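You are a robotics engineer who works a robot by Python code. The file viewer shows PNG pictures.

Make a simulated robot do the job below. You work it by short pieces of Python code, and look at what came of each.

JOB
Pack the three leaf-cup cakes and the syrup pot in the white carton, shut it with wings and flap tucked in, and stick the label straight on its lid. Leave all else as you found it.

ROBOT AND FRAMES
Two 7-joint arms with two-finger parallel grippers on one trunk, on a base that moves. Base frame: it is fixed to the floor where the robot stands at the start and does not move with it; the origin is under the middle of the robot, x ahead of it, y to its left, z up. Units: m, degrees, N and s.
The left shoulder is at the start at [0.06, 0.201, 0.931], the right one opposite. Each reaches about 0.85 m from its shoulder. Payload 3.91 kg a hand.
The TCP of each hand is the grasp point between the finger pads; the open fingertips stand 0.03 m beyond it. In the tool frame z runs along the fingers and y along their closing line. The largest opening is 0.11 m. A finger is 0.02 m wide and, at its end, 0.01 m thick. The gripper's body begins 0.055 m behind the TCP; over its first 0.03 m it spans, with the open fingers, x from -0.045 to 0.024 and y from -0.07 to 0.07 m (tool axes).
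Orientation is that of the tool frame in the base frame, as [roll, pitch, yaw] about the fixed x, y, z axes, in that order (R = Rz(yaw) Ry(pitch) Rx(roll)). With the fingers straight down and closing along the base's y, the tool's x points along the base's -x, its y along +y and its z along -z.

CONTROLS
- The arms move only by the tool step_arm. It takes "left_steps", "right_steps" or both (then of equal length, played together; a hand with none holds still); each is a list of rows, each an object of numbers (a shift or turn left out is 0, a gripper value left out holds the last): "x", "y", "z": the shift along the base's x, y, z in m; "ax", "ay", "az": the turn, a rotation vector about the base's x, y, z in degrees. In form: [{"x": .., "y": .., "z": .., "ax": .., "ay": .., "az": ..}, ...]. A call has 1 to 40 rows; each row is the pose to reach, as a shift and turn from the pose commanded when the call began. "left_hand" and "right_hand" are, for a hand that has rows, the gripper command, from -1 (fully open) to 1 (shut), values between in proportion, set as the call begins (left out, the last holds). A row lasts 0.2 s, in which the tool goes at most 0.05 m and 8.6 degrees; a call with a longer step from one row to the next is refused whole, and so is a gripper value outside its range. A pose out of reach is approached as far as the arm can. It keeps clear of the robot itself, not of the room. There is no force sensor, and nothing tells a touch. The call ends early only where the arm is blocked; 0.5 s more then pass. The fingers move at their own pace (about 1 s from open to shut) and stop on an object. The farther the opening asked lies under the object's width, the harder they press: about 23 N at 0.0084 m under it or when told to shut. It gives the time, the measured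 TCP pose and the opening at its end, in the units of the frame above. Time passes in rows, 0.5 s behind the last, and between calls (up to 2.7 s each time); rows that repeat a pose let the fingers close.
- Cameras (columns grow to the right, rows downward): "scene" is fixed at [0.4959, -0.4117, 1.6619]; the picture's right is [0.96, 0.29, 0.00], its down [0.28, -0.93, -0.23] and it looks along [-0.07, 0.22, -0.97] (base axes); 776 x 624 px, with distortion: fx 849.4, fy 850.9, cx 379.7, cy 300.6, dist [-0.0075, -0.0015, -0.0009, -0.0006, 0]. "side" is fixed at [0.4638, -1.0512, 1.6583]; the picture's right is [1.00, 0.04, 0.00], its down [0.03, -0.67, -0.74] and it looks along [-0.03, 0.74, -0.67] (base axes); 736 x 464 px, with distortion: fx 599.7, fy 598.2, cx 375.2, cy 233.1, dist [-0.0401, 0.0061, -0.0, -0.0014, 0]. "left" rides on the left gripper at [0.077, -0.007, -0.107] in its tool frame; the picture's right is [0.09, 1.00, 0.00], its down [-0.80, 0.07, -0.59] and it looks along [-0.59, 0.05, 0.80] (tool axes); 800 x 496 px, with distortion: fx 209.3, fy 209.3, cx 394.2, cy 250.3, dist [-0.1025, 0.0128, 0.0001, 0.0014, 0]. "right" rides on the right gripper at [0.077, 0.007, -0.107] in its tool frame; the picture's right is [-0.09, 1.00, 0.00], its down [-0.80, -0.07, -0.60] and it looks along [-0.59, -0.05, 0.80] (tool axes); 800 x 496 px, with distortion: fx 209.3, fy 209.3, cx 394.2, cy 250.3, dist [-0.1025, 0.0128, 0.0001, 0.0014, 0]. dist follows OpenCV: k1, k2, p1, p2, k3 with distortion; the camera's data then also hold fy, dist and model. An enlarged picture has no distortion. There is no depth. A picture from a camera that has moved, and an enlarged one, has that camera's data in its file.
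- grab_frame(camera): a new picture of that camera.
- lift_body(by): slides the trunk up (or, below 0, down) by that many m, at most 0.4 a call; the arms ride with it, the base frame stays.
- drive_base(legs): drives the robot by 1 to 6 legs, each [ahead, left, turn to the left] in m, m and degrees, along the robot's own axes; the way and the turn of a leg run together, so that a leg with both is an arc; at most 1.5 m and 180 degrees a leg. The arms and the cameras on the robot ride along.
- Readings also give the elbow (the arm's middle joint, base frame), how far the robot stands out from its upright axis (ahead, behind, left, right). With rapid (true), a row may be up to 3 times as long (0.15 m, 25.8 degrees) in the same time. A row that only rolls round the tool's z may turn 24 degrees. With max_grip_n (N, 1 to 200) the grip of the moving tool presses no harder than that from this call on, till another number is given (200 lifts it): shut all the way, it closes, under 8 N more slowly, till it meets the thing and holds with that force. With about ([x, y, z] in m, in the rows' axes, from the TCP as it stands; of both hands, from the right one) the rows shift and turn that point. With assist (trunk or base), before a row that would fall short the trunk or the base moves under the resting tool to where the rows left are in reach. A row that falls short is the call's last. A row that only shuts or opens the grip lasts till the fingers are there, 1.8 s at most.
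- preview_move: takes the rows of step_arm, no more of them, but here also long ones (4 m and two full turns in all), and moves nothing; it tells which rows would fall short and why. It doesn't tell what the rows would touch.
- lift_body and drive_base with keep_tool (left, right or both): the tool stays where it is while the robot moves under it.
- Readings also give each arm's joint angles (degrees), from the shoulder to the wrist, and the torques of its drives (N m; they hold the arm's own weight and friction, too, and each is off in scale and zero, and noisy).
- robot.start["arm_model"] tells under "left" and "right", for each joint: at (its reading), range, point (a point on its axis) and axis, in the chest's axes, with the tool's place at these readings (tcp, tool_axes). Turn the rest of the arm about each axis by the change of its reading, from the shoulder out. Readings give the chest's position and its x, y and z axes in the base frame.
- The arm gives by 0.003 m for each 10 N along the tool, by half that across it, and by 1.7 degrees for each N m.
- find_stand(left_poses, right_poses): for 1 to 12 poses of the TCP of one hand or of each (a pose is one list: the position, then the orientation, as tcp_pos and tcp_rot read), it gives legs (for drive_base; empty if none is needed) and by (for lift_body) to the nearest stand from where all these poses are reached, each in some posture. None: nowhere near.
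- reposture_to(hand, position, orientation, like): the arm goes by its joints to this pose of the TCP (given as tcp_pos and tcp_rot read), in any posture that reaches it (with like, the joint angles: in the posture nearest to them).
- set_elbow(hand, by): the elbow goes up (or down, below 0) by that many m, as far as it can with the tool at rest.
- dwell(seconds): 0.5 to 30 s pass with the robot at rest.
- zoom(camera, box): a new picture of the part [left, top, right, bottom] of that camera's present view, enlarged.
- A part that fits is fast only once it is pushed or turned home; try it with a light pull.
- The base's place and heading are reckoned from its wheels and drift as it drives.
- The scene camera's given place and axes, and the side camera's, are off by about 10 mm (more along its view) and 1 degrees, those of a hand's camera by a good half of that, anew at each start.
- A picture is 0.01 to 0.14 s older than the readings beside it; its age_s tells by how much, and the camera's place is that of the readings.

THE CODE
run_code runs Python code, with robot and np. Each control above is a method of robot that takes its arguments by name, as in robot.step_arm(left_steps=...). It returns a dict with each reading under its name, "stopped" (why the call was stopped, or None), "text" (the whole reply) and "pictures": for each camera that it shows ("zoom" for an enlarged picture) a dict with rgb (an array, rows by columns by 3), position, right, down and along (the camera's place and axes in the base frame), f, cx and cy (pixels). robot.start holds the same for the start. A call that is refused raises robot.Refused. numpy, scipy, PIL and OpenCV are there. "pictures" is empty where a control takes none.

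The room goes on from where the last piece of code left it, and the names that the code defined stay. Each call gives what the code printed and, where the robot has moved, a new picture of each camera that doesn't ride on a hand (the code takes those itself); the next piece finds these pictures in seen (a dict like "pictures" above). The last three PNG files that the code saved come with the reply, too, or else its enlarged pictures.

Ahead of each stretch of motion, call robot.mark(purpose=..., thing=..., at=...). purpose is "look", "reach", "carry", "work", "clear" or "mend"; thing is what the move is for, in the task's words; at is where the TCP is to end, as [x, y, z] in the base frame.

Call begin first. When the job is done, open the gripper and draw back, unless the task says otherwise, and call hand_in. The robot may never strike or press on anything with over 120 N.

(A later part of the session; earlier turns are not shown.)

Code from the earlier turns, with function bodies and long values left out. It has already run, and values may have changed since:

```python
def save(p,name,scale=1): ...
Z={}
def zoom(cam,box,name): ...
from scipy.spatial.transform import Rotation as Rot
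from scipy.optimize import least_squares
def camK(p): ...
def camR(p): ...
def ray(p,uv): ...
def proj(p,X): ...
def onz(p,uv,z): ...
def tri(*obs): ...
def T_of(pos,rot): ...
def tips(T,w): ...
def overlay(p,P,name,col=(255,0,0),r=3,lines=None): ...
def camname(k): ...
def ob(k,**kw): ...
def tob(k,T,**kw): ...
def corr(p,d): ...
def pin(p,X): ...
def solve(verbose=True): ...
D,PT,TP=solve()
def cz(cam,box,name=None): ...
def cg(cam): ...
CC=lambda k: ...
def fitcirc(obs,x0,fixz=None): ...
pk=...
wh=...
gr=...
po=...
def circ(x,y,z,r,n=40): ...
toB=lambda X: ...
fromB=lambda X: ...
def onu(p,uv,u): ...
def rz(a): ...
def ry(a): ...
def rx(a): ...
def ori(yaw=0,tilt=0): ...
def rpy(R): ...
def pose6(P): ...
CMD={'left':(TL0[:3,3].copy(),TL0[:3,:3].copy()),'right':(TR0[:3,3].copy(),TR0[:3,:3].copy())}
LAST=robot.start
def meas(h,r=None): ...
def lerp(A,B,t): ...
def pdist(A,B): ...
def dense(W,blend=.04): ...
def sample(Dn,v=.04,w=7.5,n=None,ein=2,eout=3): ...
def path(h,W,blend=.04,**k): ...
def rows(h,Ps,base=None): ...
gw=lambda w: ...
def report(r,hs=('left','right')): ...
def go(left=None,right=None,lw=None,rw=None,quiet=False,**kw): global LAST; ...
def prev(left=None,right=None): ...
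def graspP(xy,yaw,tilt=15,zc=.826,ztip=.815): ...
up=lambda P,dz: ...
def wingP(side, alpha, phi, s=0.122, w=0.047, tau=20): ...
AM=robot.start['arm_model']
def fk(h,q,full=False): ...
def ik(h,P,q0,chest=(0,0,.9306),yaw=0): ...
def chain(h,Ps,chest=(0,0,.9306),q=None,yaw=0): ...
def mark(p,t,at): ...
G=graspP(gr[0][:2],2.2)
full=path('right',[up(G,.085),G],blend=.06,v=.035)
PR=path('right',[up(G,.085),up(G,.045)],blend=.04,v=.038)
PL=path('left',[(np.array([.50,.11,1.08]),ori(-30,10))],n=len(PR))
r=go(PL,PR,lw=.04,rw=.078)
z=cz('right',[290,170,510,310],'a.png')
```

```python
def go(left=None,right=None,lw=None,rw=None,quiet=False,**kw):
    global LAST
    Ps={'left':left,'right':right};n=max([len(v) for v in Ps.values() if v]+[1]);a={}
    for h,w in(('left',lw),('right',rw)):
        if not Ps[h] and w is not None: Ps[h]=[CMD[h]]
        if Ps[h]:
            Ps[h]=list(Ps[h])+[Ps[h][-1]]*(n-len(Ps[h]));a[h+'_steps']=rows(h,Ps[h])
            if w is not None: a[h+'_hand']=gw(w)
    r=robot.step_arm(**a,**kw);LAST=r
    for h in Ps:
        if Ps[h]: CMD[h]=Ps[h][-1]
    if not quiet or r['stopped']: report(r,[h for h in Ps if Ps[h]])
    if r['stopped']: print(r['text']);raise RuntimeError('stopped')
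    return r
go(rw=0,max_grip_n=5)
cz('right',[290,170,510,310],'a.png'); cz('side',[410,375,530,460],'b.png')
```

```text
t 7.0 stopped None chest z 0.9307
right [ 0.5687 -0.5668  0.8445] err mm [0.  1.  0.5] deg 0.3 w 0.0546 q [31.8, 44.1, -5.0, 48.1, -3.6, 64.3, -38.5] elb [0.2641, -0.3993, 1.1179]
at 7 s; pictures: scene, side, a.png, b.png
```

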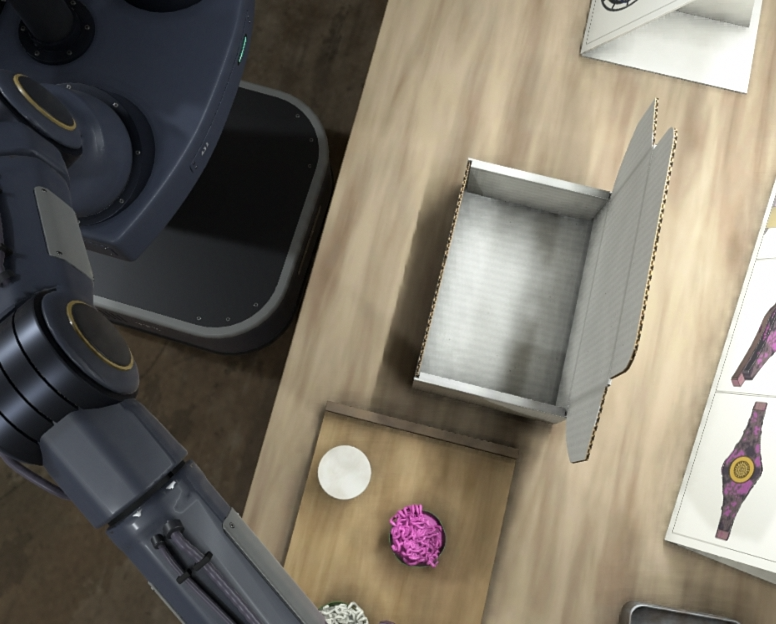

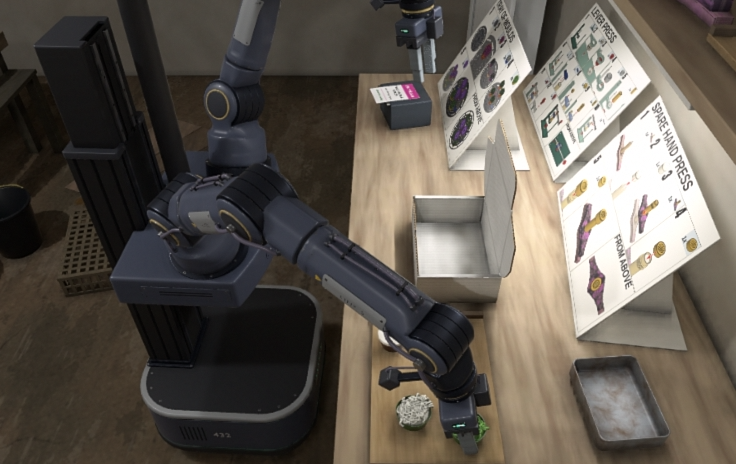

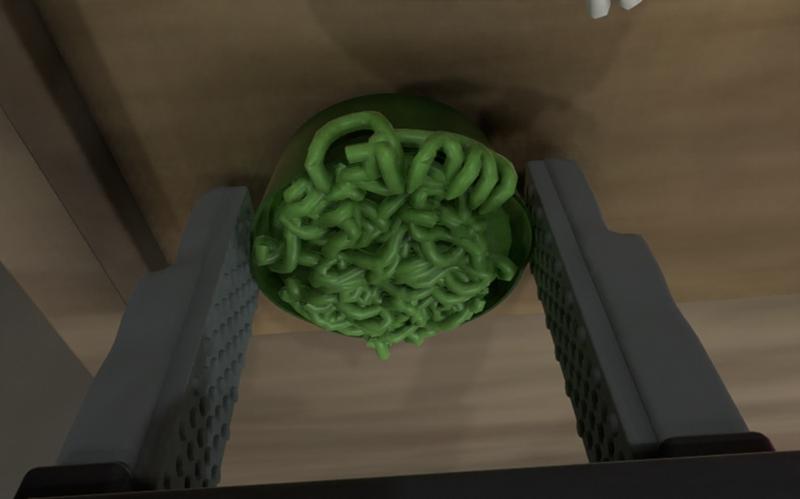

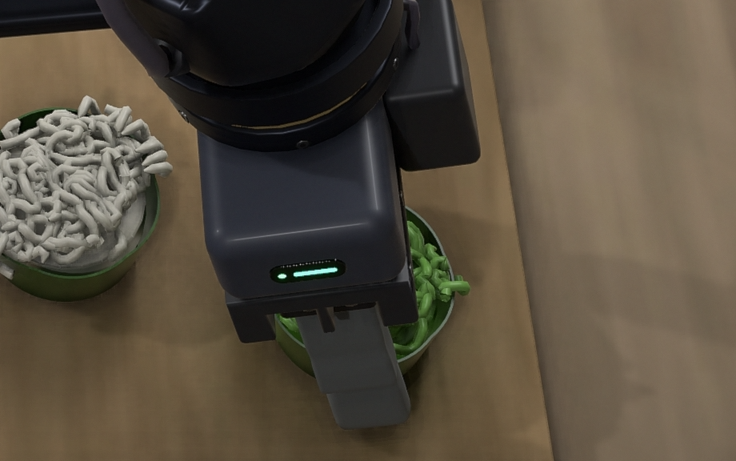

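```python
def placeP(u,v,dz=-.005): return up(graspP(fromB([u,v,0])[:2],2.2),dz)
Pl=placeP(.036,.052)
mark('carry','green leaf-cup cake',Pl[0])
hi=lambda P,z=.945,dx=0:(np.array([P[0][0]+dx,P[0][1],z]),P[1])
PR=path('right',[hi(G),hi(Pl,dx=-.008),up(Pl,.025)],blend=[.06,.04],v=.038)
prev(right=PR)
go(right=PR)
z=cz('right',[290,170,510,310],'a.png'); cz('side',[390,105,550,315],'b.png')
```

```text
every row is in reach
t 11.1 stopped None chest z 0.9304
right [ 0.5951 -0.1231  0.8667] err mm [-0.3  1.7  2.7] deg 0.3 w 0.0546 q [-18.7, 41.5, -7.9, 78.4, -21.8, 51.4, 21.0] elb [0.2734, -0.2206, 1.1903]
at 11 s; pictures: scene, side, a.png, b.png
```

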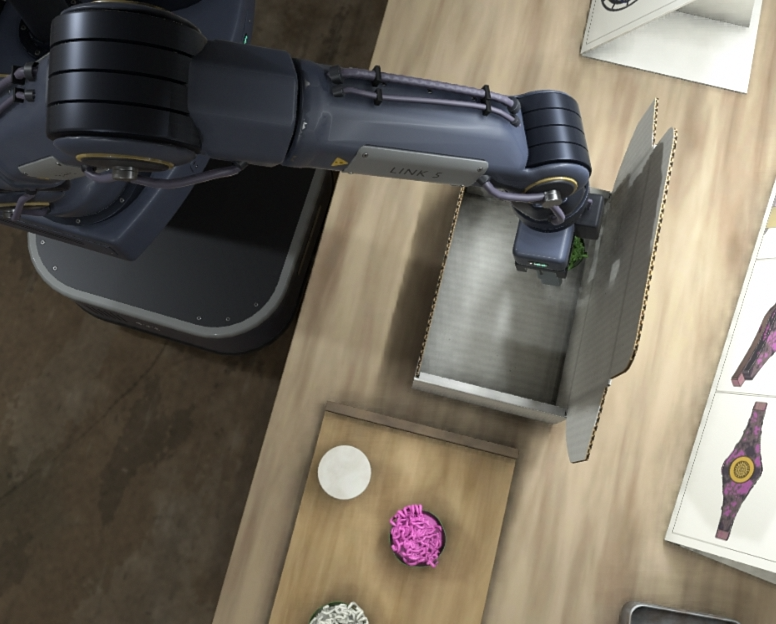

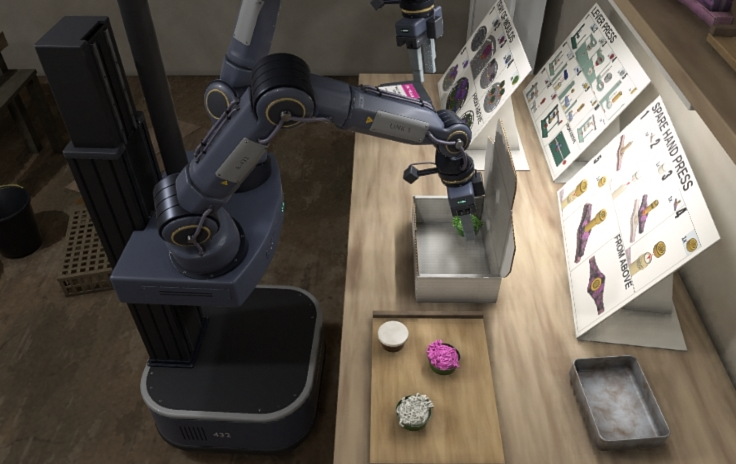

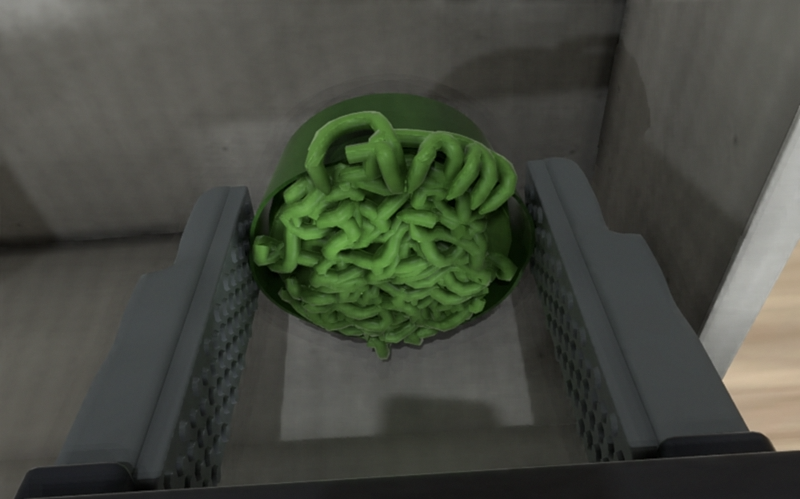

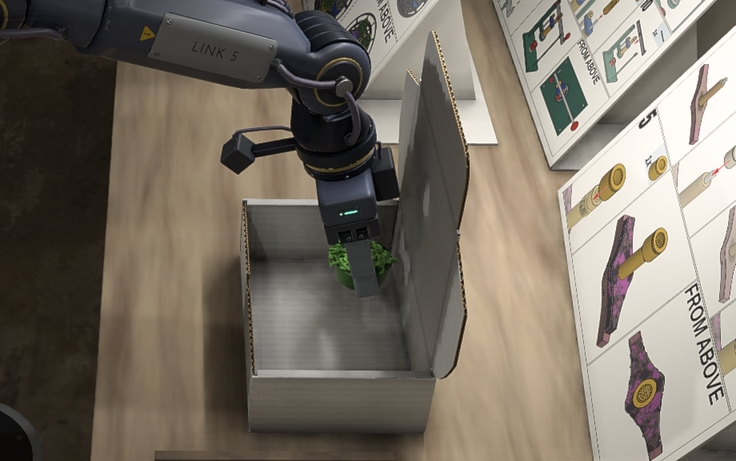

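```python
go(right=path('right',[up(Pl,-.001)],v=.015,ein=0,eout=1))
cz('right',[290,170,510,310],'a.png')
mark('clear','green leaf-cup cake',hi(Pl)[0])
go(rw=.064)
cz('right',[290,170,510,310],'b.png')
```

```text
t 12.8 stopped None chest z 0.9304
right [ 0.5954 -0.1239  0.8385] err mm [0.  0.9 0.5] deg 0.2 w 0.0546 q [-18.0, 43.5, -8.3, 80.1, -22.2, 47.6, 21.7] elb [0.2846, -0.2195, 1.1882]
t 13.6 stopped None chest z 0.9304
right [ 0.595  -0.1226  0.8391] err mm [-0.4  2.2  1.1] deg 0.2 w 0.0636 q [-18.1, 43.5, -8.3, 80.1, -22.2, 47.7, 21.7] elb [0.2846, -0.2195, 1.1882]
at 14 s; pictures: scene, side, a.png, b.png
```

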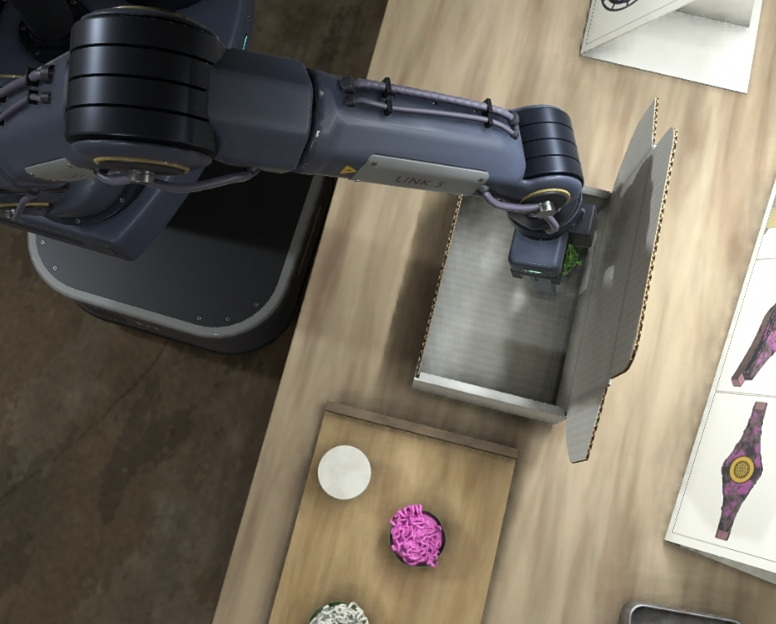

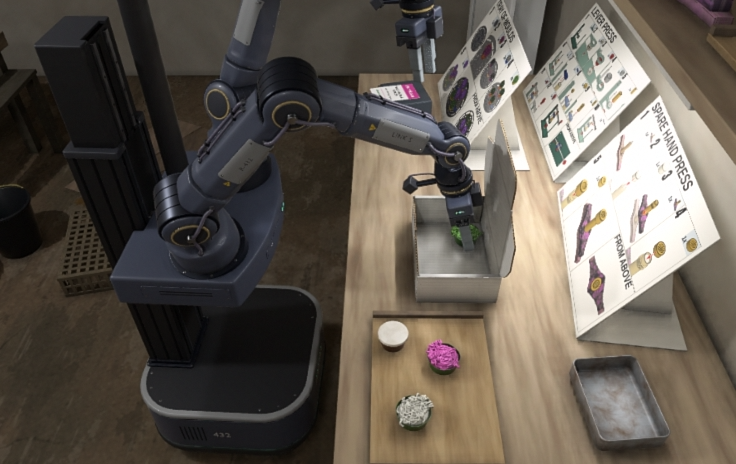

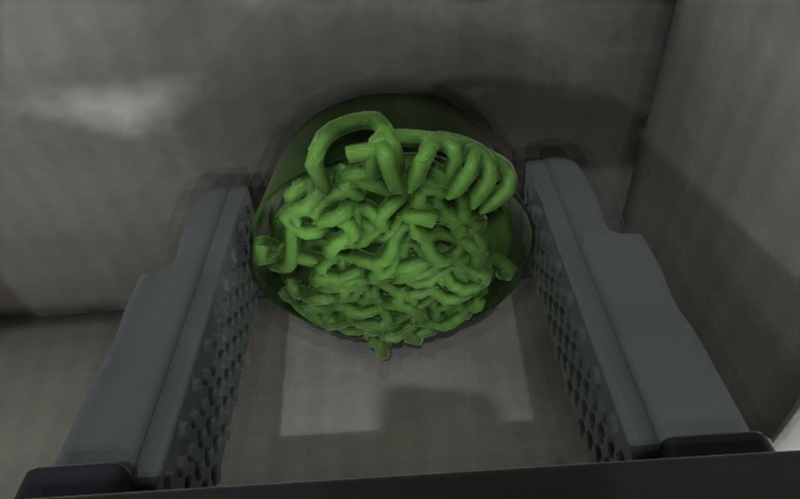

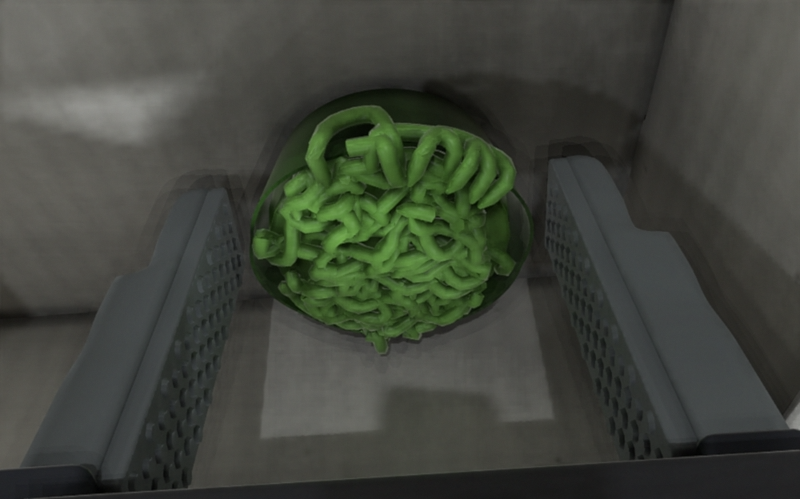

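```python
G=graspP(pk[0][:2],-18)
mark('reach','pink leaf-cup cake',G[0])
PR=path('right',[hi(Pl,.935,-.008),hi(G,.935),G],blend=[.045,.05],v=.036,eout=4)
go(right=PR,rw=.069)
z=cz('right',[290,170,510,310],'a.png')
go(rw=0,max_grip_n=5)
z=cz('right',[290,170,510,310],'b.png')
```

```text
t 17.5 stopped None chest z 0.9318
right [ 0.538  -0.4374  0.8447] err mm [1.5 1.  0.7] deg 0.1 w 0.0686 q [11.3, 30.1, -15.0, 82.1, -12.3, 45.7, -0.7] elb [0.2234, -0.3345, 1.1938]
t 19.0 stopped None chest z 0.9318
right [ 0.5381 -0.4371  0.8442] err mm [1.6 1.3 0.2] deg 0.3 w 0.0559 q [11.4, 30.1, -14.9, 81.8, -12.2, 46.2, -0.8] elb [0.2234, -0.3345, 1.1938]
at 19 s; pictures: scene, side, a.png, b.png
```

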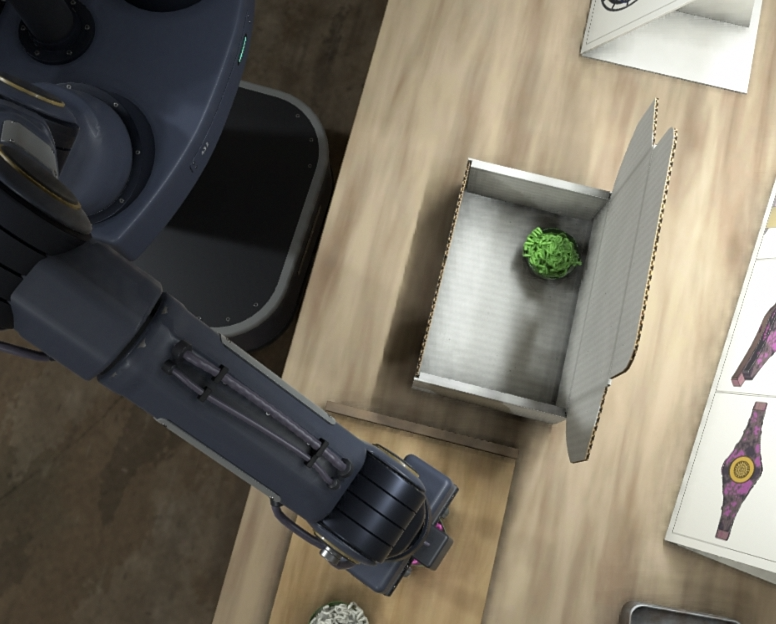

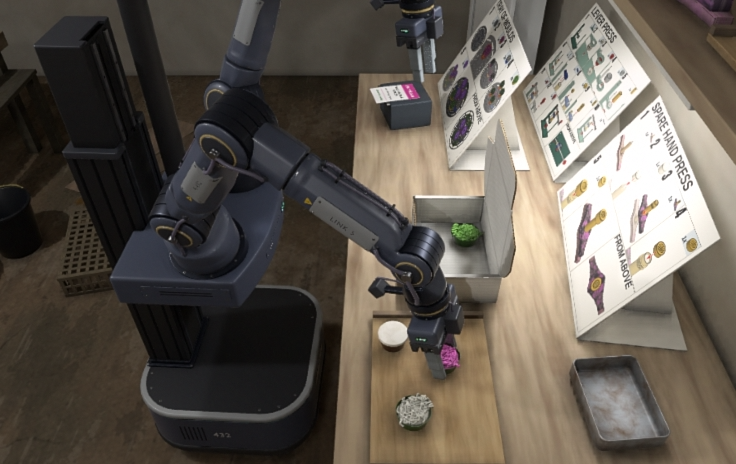

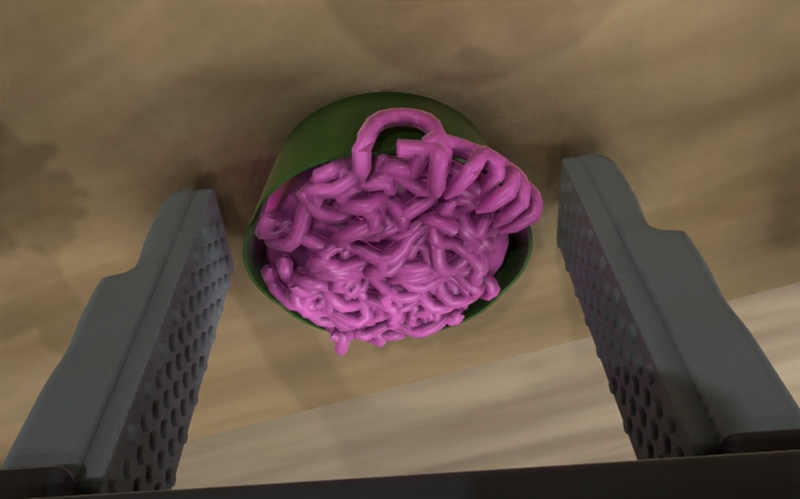

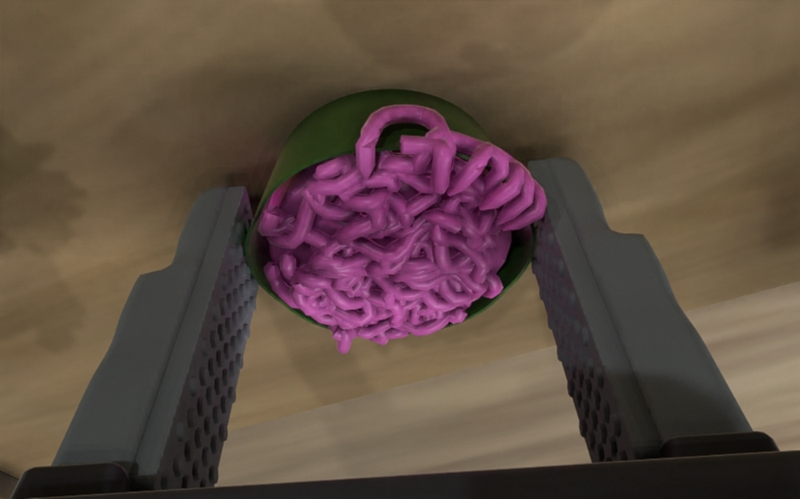

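```python
Pl=placeP(.036,-.029,-.007)
mark('carry','pink leaf-cup cake',Pl[0])
PR=path('right',[hi(G,.94),hi(Pl,.94,-.006),Pl],blend=[.05,.04],v=.036,eout=5)
go(right=PR)
z=cz('right',[290,170,510,310],'a.png')
```

```text
t 22.3 stopped None chest z 0.9318
right [ 0.5997 -0.2055  0.839 ] err mm [1.2 0.3 2. ] deg 0.5 w 0.0559 q [-9.4, 39.8, -8.9, 81.1, -19.6, 46.1, 10.3] elb [0.2726, -0.2564, 1.1833]
at 22 s; pictures: scene, side, a.png
```

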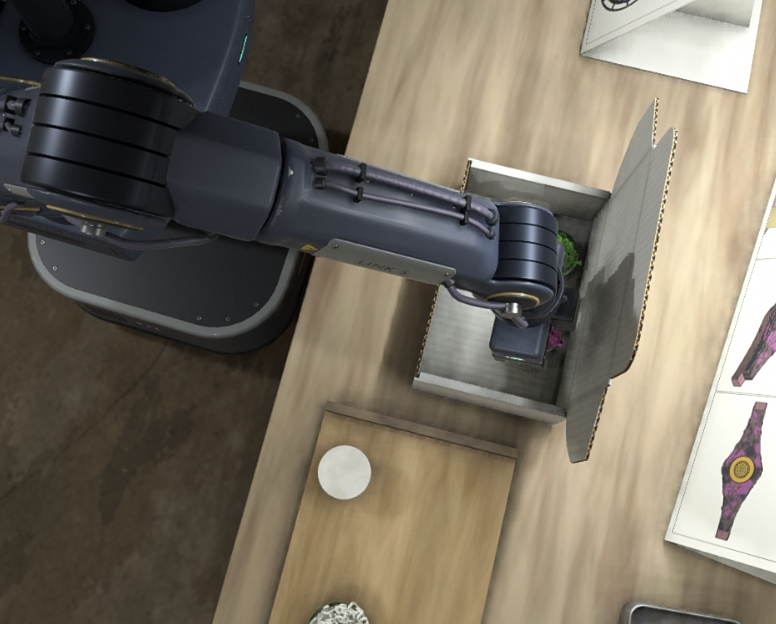

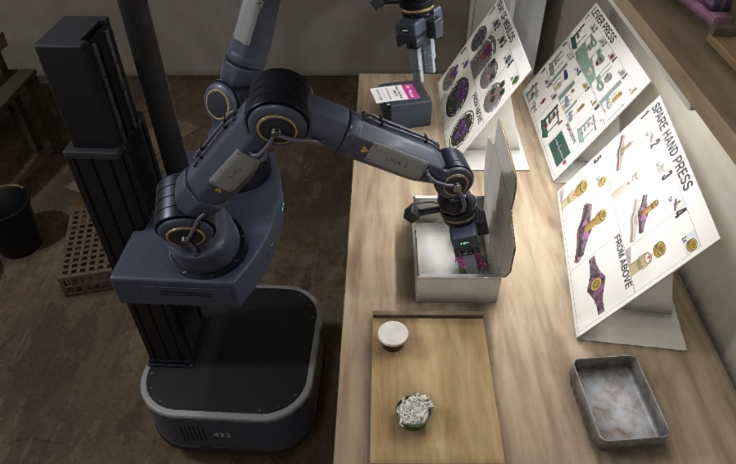

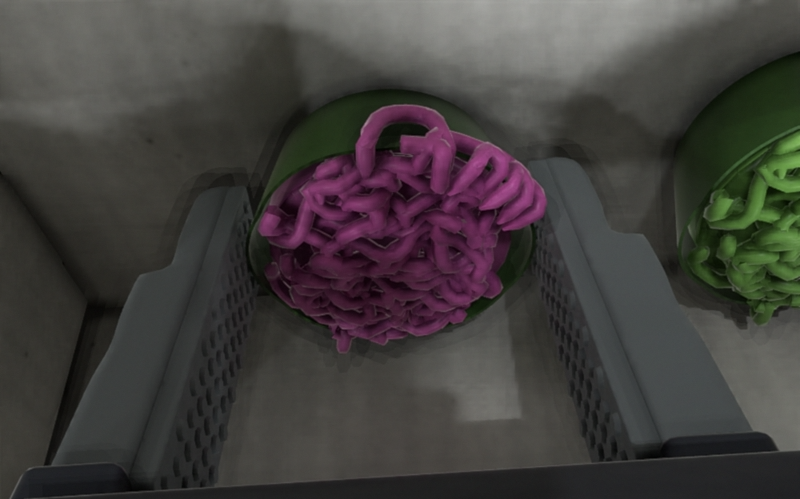

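```python
mark('clear','pink leaf-cup cake',hi(Pl,.935)[0])
go(rw=.068,quiet=True)
G=graspP(wh[0][:2],24)
mark('reach','white leaf-cup cake',G[0])
PR=path('right',[hi(Pl,.935,-.008),hi(G,.935),G],blend=[.045,.05],v=.036,eout=4)
prev(right=PR)
go(right=PR)
z=cz('right',[290,170,510,310],'a.png')
go(rw=0,max_grip_n=5)
z=cz('right',[290,170,510,310],'b.png')
```

```text
every row is in reach
t 27.7 stopped None chest z 0.9318
right [ 0.4869 -0.5439  0.8436] err mm [ 0.3  2.  -0.4] deg 0.3 w 0.0683 q [36.2, 31.3, -4.4, 69.5, 1.0, 59.6, -66.4] elb [0.1995, -0.3976, 1.167]
t 29.9 stopped None chest z 0.9318
right [ 0.4869 -0.5441  0.8438] err mm [ 0.3  1.8 -0.2] deg 0.1 w 0.0553 q [36.2, 31.4, -4.5, 69.2, 0.9, 60.0, -66.3] elb [0.2022, -0.3978, 1.1655]
at 30 s; pictures: scene, side, a.png, b.png
```

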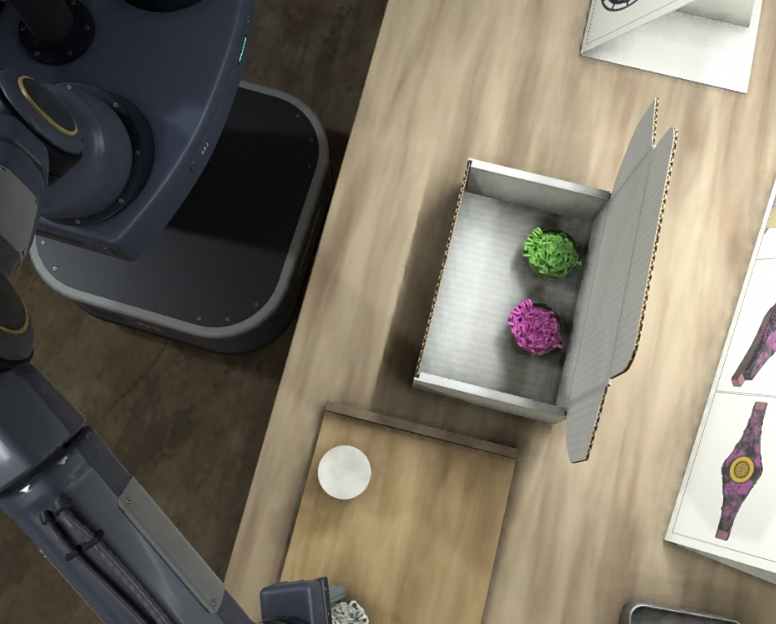

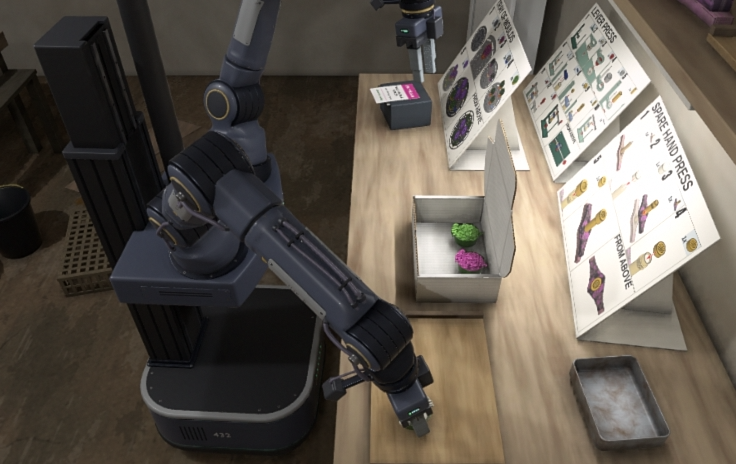

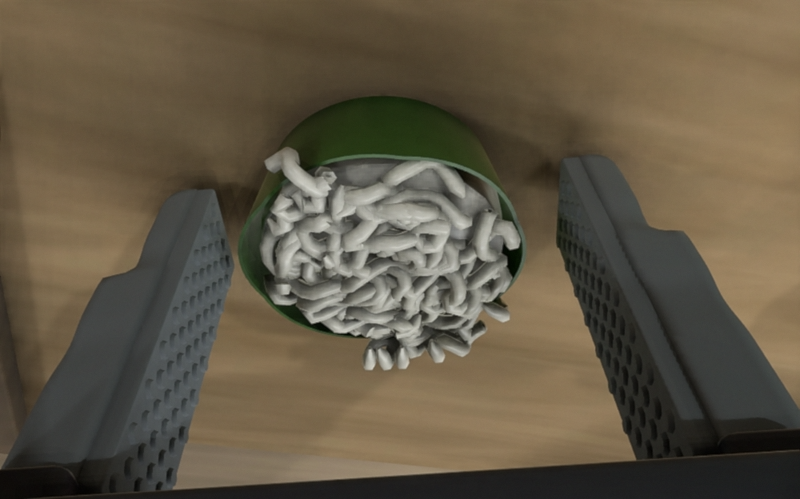

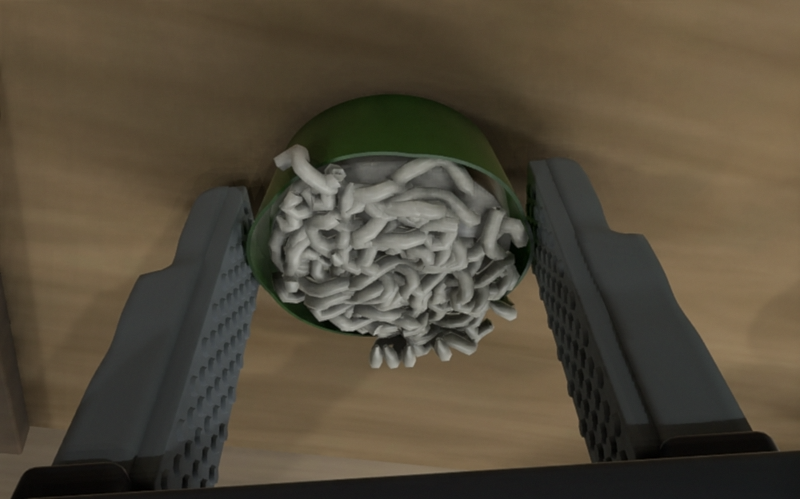

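```python
Pl=placeP(-.022,.021,-.007)
mark('carry','white leaf-cup cake',Pl[0])
PR=path('right',[hi(G,.94),hi(Pl,.94),Pl],blend=[.05,.04],v=.036,eout=5)
go(right=PR)
z=cz('right',[260,150,540,325],'a.png')
```

```text
t 34.5 stopped None chest z 0.9318
right [ 0.54   -0.1578  0.8379] err mm [1.4 0.2 0.9] deg 0.4 w 0.0553 q [-15.1, 33.9, -6.7, 95.1, -27.1, 41.8, 24.0] elb [0.2425, -0.2527, 1.2113]
at 35 s; pictures: scene, side, a.png
```

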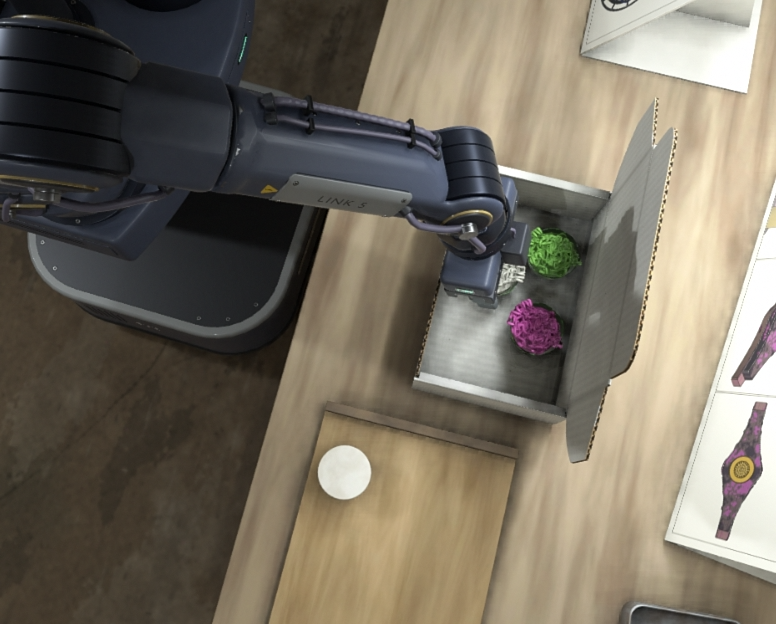

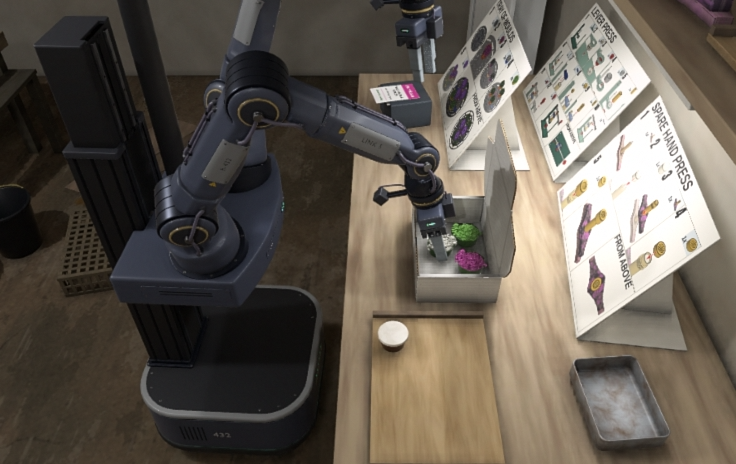

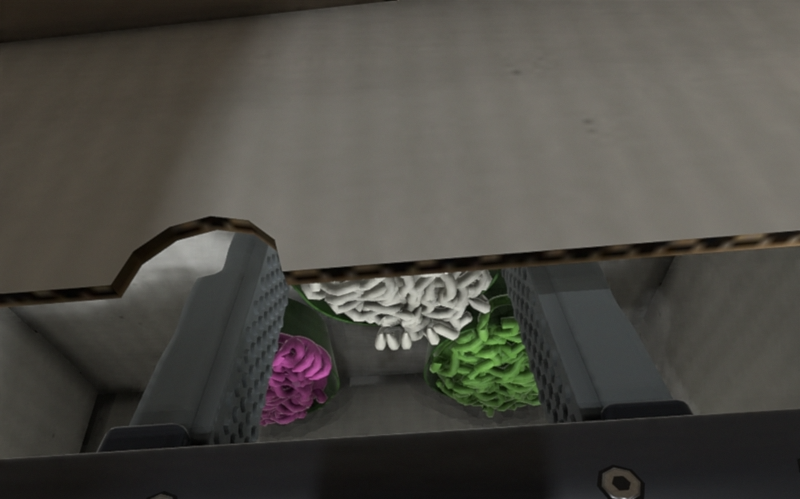

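```python
mark('clear','white leaf-cup cake',hi(Pl,.935)[0])
go(rw=.067,quiet=True)
G=graspP(po[0][:2],2.2,zc=.832,ztip=.817)
mark('reach','syrup pot',G[0])
PR=path('right',[hi(Pl,.935),hi(G,.935),G],blend=[.04,.045],v=.036,eout=4)
prev(right=PR)
go(right=PR)
z=cz('right',[290,170,510,310],'a.png')
go(rw=0,max_grip_n=5)
z=cz('right',[290,170,510,310],'b.png')
```

```text
every row is in reach
t 38.7 stopped None chest z 0.9318
right [ 0.4526 -0.3984  0.8461] err mm [0.9 1.8 0.1] deg 0.4 w 0.0672 q [13.2, 16.4, -12.5, 102.7, -11.3, 39.4, -22.0] elb [0.1527, -0.3329, 1.2268]
t 40.7 stopped None chest z 0.9318
right [ 0.4531 -0.3981  0.8465] err mm [1.4 2.1 0.5] deg 0.2 w 0.0515 q [13.2, 16.5, -12.5, 102.4, -11.3, 39.9, -21.9] elb [0.1548, -0.3315, 1.2261]
at 41 s; pictures: scene, side, a.png, b.png
```

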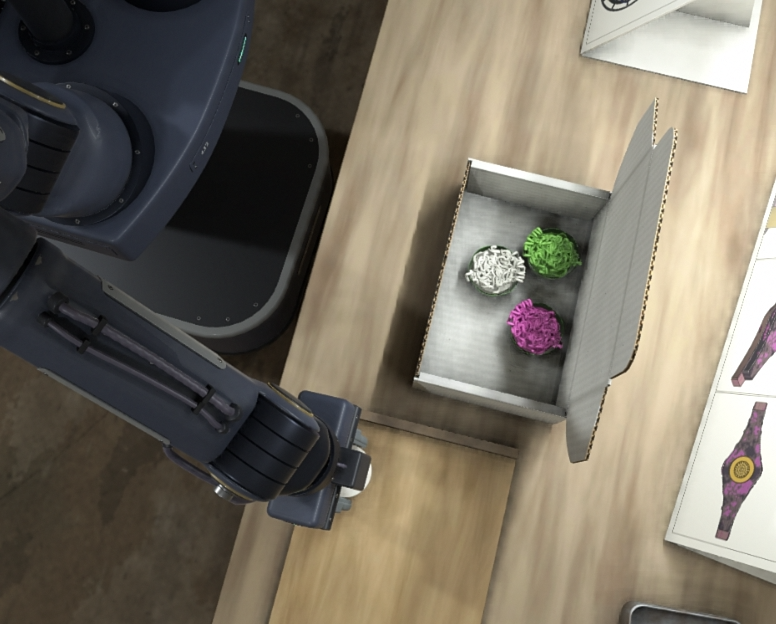

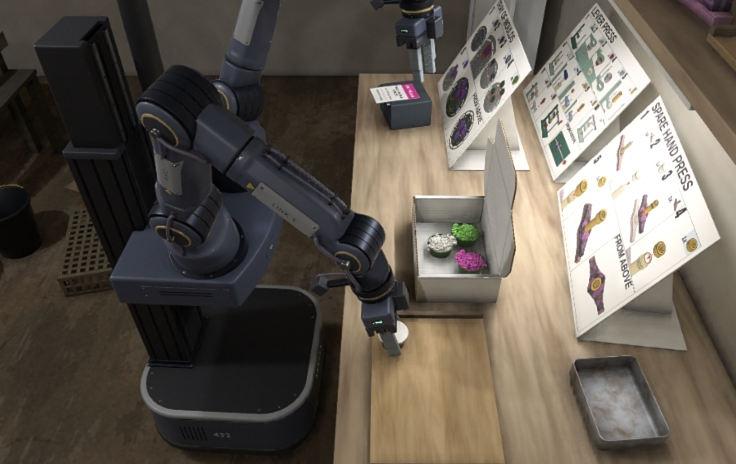

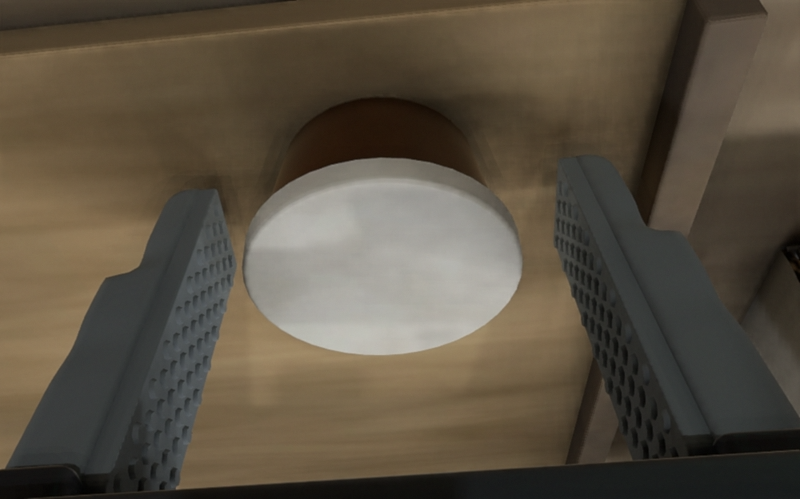

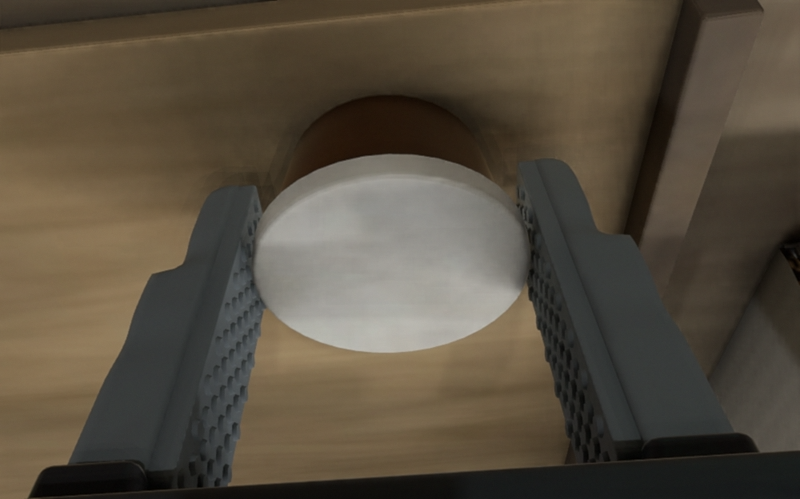

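```python
CMD['right']=(CMD['right'][0]+[.0008,.0013,.0004],CMD['right'][1])
Pl=up(graspP(fromB([-.021,-.054,0])[:2],2.2,zc=.832,ztip=.817),-.0065)
mark('carry','syrup pot',Pl[0])
PR=path('right',[hi(CMD['right'],.945),hi(Pl,.945),Pl],blend=[.04,.04],v=.034,eout=5)
go(right=PR)
z=cz('right',[260,150,540,325],'a.png');cz('side',[400,185,520,310],'b.png')
```

```text
t 44.1 stopped None chest z 0.9318
right [ 0.5414 -0.2333  0.8402] err mm [-2.1 -0.4  0.7] deg 0.4 w 0.0515 q [-6.4, 30.4, -7.7, 94.7, -22.9, 41.5, 11.0] elb [0.227, -0.2794, 1.2101]
at 44 s; pictures: scene, side, a.png, b.png
```

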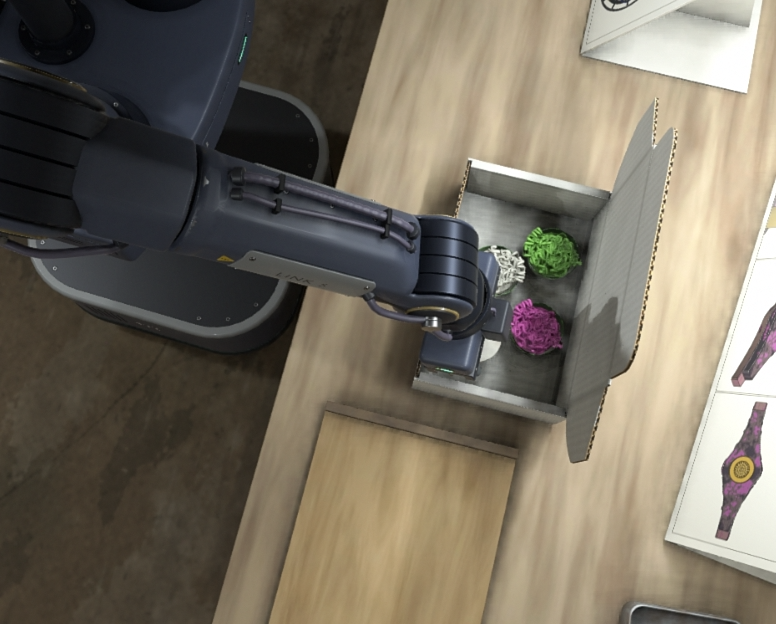

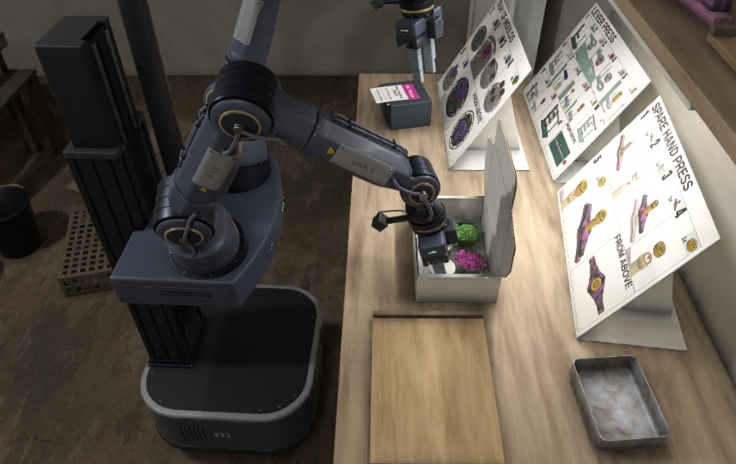

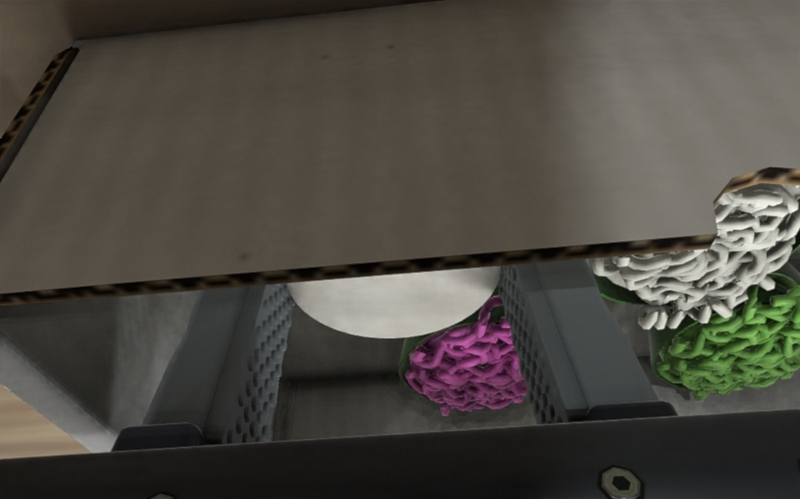

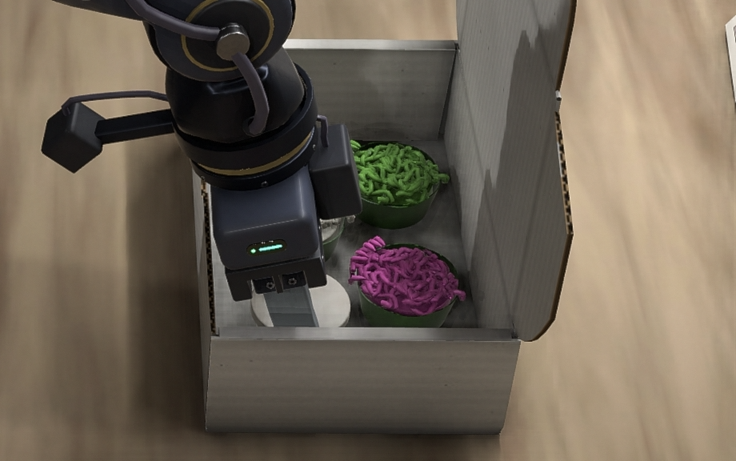

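```python
TAU={1:35,-1:20};SW={1:(.108,.052),-1:(.120,.048)}
def WP(side,a,f,back=0):
    p,R=wingP(side,a,f,*SW[side],tau=TAU[side]);return p-back*R[:,2],R
def simchain(h,Ps,chest,q,show=4):
    Q=[];E=[]
    for P in Ps:
        q,e,a=ik(h,P,q,chest);Q.append(q);E.append(e)
    Q=np.array(Q);print(h,'maxerr %.1f'%max(E),'max step',np.round(np.abs(np.diff(Q,axis=0)).max(0)))
    for i in list(range(0,len(Q),show))+[len(Q)-1]:
        pts=fk(h,Q[i],True)[2]+chest;print('   ',i,np.round(Q[i]),np.round(pts[3],2),np.round(pts[5],2))
    return Q
seq=[(a,90) for a in np.linspace(0,97,14)]+[(97,f) for f in np.linspace(90,46,9)[1:]]
for lift in(.06,.12):
    ch=np.array([0,0,.931+lift]);print('lift',lift)
    for h,sd in(('left',1),('right',-1)):
        simchain(h,[WP(sd,a,f) for a,f in seq],ch,np.array(LAST[h+'_joint angles'],float))
sd_=cg('side');sc_=cg('scene')
o,v=ray(sd_,(531,66));print('poster top corner',o+v*(.125-o[1])/v[1])
```

```text
lift 0.06
left maxerr 0.0 max step [ 7. 10.  7.  9.  5.  8. 11.]
    0 [ -7.  59.  21.  45.  -5.  72. -70.] [0.35 0.23 1.17] [0.63 0.1  1.14]
    4 [-14.  45.  10.  72.  -5.  43. -38.] [0.29 0.23 1.23] [0.55 0.07 1.14]
    8 [-38.  43. -15.  81. -11.  31.   4.] [0.24 0.15 1.27] [0.49 0.01 1.14]
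    12 [-58.  55. -37.  75. -11.  40.  42.] [0.2  0.05 1.26] [ 0.47 -0.08  1.14]
    16 [-77.  65. -56.  89. -13.  22.  66.] [ 0.13 -0.03  1.23] [ 0.4  -0.1   1.09]
    20 [-94.  97. -74. 102.  -2.   2.  86.] [ 0.04 -0.13  1.07] [ 0.33 -0.1   0.98]
    21 [-97. 107. -77. 103.   3.   1.  91.] [ 0.02 -0.13  1.01] [ 0.32 -0.1   0.95]
right maxerr 0.6 max step [ 4. 10.  6. 21.  2. 13. 10.]
    0 [  12.   67.    8.    2.   -8.  112. -104.] [ 0.36 -0.31  1.1 ] [ 0.65 -0.4   1.18]
    4 [ 14.  43.   5.  48.  -4.  80. -74.] [ 0.28 -0.34  1.21] [ 0.59 -0.38  1.18]
    8 [  6.  33.  -3.  67.  -5.  62. -43.] [ 0.24 -0.32  1.25] [ 0.55 -0.34  1.18]
    12 [ -8.  31. -15.  76. -11.  53.  -5.] [ 0.23 -0.28  1.27] [ 0.53 -0.29  1.18]
    16 [-15.  21. -22. 100. -19.  22.  10.] [ 0.18 -0.28  1.3 ] [ 0.44 -0.27  1.14]
    20 [-20.  23. -36. 123. -18. -24.  10.] [ 0.18 -0.26  1.3 ] [ 0.36 -0.28  1.04]
    21 [-17.  27. -35. 126. -18. -37.  10.] [ 0.2  -0.26  1.29] [ 0.34 -0.28  1.01]
lift 0.12
left maxerr 0.0 max step [ 8.  9. 10.  8. 68. 17. 71.]
    0 [ -4.  62.  23.  50.  -7.  64. -72.] [0.36 0.24 1.2 ] [0.63 0.1  1.14]
    4 [-11.  49.  10.  76.  -5.  35. -41.] [0.31 0.23 1.28] [0.55 0.07 1.14]
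    8 [-39.  48. -19.  85.  -4.  22.  -1.] [0.26 0.13 1.32] [0.49 0.01 1.14]
    12 [-61.  62. -44.  79.   1.  31.  36.] [0.2  0.01 1.29] [ 0.47 -0.08  1.14]
    16 [-78.  76. -60.  91.   4.  15.  57.] [ 0.13 -0.07  1.24] [ 0.4  -0.1   1.09]
    20 [-94. 107. -72. 100.  19.   0.  75.] [ 0.04 -0.13  1.07] [ 0.33 -0.1   0.98]
    21 [-92. 103. -63. 100.  87. -16.   5.] [ 0.05 -0.13  1.09] [ 0.32 -0.1   0.95]
right maxerr 0.0 max step [ 4.  5.  4. 10.  2. 13. 10.]
    0 [  16.   62.   15.   24.  -13.   96. -103.] [ 0.34 -0.33  1.17] [ 0.65 -0.4   1.18]
    4 [ 19.  45.  11.  55.  -8.  71. -74.] [ 0.29 -0.35  1.25] [ 0.59 -0.38  1.18]
    8 [ 12.  36.   2.  73.  -8.  53. -42.] [ 0.25 -0.33  1.29] [ 0.55 -0.34  1.18]
    12 [ -4.  34. -12.  81. -13.  44.  -4.] [ 0.25 -0.29  1.32] [ 0.53 -0.29  1.18]
    16 [-11.  27. -22. 104. -19.  12.  11.] [ 0.21 -0.27  1.34] [ 0.44 -0.27  1.14]
    20 [-10.  33. -30. 123. -17. -36.   8.] [ 0.24 -0.27  1.33] [ 0.36 -0.28  1.04]
    21 [ -8.  37. -29. 126. -17. -49.   8.] [ 0.26 -0.27  1.31] [ 0.34 -0.28  1.01]
poster top corner [0.7245 0.125  1.0718]
at 44 s; pictures: none, as the robot has not moved
```

```python
ls=cz('side',[355,68,445,138],'a.png')
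lf=cg('left');save(lf,'b.png',1.5)
l0=corr(Z['f.png'],D['left'])
for n,uv in dict(a=(406,127),b=(642,87),c=(451,357),d=(264,382)).items(): print(n,proj(lf,onz(l0,uv,.87)))
```

```text
a [[535.2099 -40.2474]]
b [[ 760.7557 -337.2394]]
c [[639.6311  24.2808]]
d [[564.3053  75.6377]]
at 44 s; pictures: a.png, b.png
```

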